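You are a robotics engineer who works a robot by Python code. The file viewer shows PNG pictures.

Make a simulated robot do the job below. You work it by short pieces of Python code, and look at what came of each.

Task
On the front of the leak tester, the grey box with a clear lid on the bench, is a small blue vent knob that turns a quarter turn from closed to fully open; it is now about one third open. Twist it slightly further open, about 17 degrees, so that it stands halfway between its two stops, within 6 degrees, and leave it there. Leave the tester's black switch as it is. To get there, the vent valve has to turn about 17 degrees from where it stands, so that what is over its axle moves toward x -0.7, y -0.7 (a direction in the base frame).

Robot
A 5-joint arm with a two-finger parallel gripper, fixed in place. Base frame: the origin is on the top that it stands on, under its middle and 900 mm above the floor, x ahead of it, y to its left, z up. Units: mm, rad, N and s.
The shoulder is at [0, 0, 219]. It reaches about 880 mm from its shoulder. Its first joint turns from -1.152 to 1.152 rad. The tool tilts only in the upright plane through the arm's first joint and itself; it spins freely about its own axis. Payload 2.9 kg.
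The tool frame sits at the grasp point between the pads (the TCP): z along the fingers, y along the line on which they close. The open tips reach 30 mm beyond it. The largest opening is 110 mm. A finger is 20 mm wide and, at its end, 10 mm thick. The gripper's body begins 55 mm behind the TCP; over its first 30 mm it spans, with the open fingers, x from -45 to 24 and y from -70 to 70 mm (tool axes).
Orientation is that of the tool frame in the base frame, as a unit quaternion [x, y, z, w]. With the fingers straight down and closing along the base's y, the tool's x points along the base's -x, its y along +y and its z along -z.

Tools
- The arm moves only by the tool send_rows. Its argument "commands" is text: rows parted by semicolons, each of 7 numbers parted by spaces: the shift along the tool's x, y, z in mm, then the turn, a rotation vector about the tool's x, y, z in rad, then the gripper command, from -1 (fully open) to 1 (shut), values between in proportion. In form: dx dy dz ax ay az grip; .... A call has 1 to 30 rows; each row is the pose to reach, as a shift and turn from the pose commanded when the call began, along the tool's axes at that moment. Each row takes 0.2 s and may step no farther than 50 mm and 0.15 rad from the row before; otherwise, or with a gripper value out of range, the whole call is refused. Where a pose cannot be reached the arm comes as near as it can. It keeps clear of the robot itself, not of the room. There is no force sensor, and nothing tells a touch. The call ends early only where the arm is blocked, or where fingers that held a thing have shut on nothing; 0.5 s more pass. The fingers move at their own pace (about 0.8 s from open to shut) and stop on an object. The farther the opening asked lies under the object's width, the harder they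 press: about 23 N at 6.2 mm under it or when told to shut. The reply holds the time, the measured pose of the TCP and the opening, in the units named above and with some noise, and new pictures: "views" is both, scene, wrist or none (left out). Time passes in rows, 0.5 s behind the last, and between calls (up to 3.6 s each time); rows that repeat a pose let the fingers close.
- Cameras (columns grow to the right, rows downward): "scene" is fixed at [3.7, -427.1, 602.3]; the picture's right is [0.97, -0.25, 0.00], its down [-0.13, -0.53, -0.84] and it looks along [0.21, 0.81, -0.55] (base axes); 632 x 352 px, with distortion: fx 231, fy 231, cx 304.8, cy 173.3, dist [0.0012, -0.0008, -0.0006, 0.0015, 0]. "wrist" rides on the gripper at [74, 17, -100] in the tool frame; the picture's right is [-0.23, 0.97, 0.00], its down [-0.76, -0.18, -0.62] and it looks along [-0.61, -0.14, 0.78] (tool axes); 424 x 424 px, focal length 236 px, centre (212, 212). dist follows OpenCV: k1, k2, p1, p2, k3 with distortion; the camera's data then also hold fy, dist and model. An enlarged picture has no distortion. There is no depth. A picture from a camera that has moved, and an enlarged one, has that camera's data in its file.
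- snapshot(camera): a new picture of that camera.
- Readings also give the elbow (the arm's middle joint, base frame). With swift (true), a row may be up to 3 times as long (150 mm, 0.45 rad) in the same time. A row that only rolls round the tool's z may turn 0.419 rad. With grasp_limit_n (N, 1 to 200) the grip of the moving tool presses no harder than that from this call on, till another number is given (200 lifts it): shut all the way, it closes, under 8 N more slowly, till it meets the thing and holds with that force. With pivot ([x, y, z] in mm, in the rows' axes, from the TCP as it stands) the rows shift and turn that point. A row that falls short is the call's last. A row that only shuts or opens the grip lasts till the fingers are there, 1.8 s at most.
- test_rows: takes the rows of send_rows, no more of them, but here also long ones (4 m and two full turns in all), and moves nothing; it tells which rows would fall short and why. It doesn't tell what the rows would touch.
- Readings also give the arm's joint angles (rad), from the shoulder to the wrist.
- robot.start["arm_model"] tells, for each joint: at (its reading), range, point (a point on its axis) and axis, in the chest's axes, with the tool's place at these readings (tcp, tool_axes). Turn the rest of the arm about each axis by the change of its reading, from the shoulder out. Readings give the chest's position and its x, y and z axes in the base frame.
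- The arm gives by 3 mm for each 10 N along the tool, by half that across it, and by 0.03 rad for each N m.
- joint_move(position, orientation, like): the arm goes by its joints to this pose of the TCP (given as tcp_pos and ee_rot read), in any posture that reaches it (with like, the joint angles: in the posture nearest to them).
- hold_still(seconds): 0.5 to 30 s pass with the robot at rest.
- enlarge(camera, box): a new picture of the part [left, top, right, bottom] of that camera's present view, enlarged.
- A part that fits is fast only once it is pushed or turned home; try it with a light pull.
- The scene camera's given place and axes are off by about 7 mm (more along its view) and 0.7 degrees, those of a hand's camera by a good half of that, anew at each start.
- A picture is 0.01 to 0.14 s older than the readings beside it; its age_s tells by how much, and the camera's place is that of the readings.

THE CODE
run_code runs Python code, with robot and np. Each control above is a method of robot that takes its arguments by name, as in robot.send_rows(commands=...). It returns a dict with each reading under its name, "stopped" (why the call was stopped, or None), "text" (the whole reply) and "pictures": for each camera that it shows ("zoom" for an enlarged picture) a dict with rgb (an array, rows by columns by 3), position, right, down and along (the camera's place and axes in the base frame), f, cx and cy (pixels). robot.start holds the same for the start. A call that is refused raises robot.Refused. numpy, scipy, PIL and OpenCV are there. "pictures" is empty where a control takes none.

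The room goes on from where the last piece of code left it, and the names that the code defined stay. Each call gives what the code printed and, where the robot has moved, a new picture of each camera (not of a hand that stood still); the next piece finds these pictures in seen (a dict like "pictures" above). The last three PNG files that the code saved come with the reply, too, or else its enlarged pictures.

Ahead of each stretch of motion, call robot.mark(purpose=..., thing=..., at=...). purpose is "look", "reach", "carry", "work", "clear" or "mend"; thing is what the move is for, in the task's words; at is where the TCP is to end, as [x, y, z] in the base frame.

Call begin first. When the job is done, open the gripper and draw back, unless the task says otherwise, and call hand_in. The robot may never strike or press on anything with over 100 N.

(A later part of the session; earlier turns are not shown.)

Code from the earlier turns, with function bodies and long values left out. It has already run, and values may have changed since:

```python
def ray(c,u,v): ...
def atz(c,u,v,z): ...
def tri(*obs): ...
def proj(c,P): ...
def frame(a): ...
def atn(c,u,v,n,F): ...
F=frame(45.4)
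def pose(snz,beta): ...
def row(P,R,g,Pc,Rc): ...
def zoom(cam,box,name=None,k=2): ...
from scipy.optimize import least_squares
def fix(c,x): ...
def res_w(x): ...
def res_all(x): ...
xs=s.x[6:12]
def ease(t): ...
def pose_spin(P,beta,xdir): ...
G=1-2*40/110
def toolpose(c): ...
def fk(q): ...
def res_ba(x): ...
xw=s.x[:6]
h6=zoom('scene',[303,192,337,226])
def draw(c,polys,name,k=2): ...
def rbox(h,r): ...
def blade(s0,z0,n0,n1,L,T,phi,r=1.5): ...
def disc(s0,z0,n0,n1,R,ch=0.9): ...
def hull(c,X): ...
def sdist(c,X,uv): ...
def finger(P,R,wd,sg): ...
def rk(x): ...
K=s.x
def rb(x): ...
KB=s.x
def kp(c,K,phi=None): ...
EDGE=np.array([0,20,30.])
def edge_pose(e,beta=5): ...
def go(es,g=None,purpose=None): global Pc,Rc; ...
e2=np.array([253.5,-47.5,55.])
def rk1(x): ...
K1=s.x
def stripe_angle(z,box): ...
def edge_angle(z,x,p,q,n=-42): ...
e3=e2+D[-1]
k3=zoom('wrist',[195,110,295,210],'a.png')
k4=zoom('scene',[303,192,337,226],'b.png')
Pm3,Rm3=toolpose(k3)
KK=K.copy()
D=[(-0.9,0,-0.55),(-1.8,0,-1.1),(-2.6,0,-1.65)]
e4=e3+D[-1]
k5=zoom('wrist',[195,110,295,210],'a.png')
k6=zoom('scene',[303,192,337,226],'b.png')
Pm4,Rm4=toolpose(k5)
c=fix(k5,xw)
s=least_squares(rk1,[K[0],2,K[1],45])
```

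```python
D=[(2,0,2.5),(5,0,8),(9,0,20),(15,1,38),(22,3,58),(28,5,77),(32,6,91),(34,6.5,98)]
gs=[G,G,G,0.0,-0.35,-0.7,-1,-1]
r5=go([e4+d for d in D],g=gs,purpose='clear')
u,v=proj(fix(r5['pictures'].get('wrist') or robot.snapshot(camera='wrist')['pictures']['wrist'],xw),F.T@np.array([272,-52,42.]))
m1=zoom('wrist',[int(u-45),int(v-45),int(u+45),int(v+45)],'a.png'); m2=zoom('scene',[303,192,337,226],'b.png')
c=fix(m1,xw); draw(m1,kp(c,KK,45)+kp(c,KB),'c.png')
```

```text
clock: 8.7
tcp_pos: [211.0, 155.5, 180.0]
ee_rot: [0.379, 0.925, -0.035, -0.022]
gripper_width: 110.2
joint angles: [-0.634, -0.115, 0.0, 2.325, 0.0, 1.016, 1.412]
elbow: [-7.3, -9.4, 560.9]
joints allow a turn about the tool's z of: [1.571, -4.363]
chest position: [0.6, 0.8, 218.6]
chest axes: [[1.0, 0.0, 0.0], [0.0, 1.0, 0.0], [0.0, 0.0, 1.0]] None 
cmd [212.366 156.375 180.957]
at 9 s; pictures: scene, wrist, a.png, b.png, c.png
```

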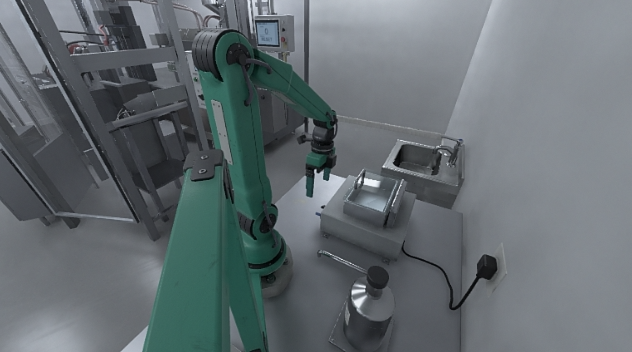

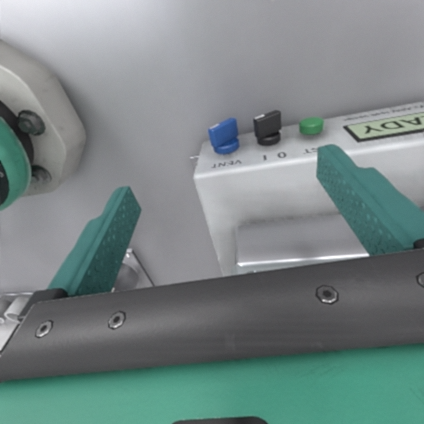

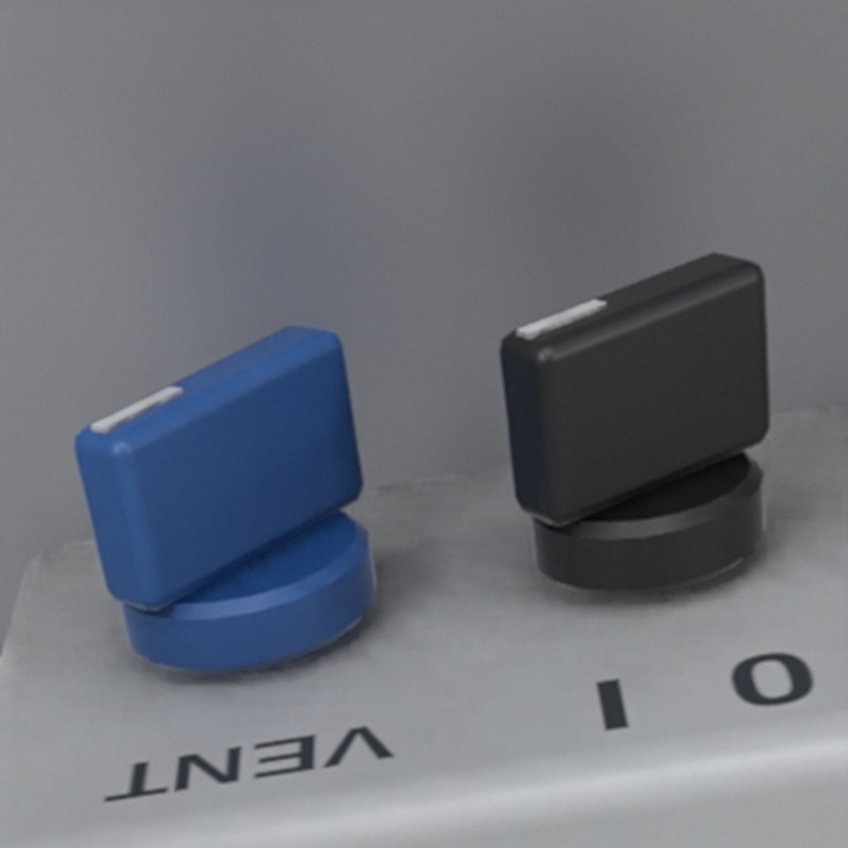

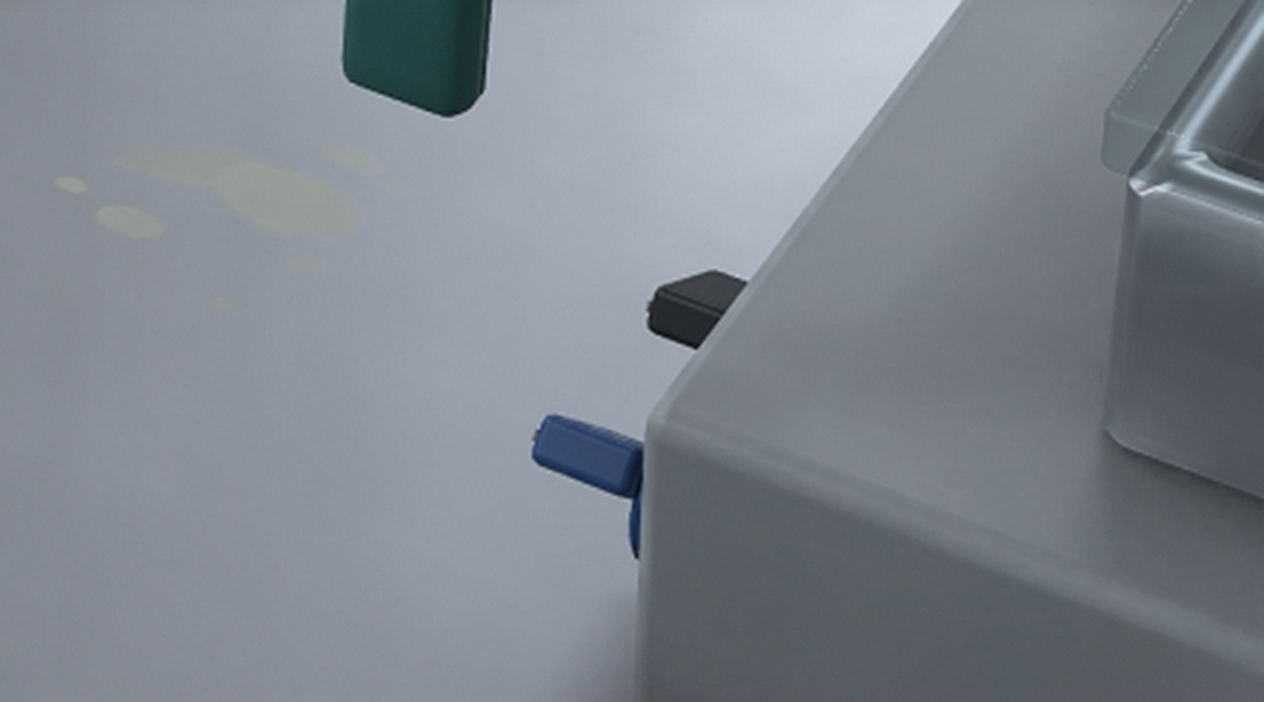

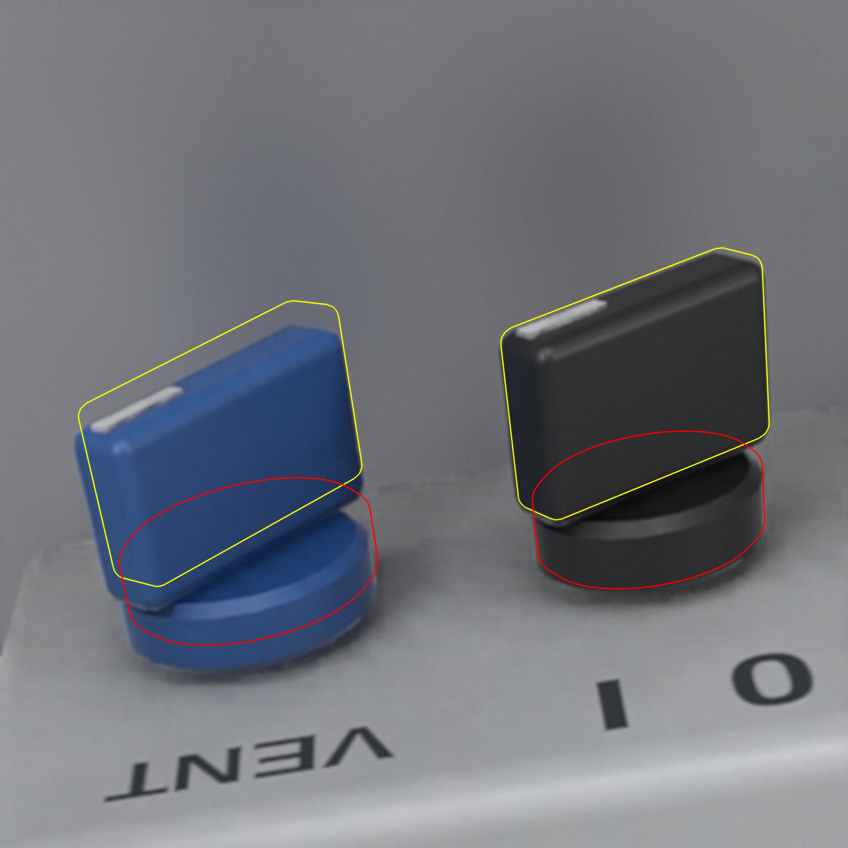

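```python
print('blue',edge_angle(m1,xw,(185,378),(278,331)),'black',edge_angle(m1,xw,(615,292),(703,257)))
def tilt(c,x,p,q):
    c=fix(c,x);a=atn(c,p[0]/2,p[1]/2,-42,F);b=atn(c,q[0]/2,q[1]/2,-42,F);return np.degrees(np.arctan2(b[0]-a[0],a[2]-b[2]))
print('whole edge',tilt(m1,xw,(85,428),(287,326)))
for z in (h6,k6,m2):
    im=z['rgb'].astype(float);m=(im[...,2]-im[...,0]>30);m[:,310:]=False;v,u=np.nonzero(m);print(u.mean().round(2),v.mean().round(2),m.sum())
```

```text
blue 46.017124684073536 black 60.39964749323228
whole edge 45.61581411132199
282.46 83.87 6274
232.61 115.22 15862
232.41 98.69 3225
at 9 s; pictures: none, as the robot has not moved
```

Request:
hand_in()

```text
Handed in.
```

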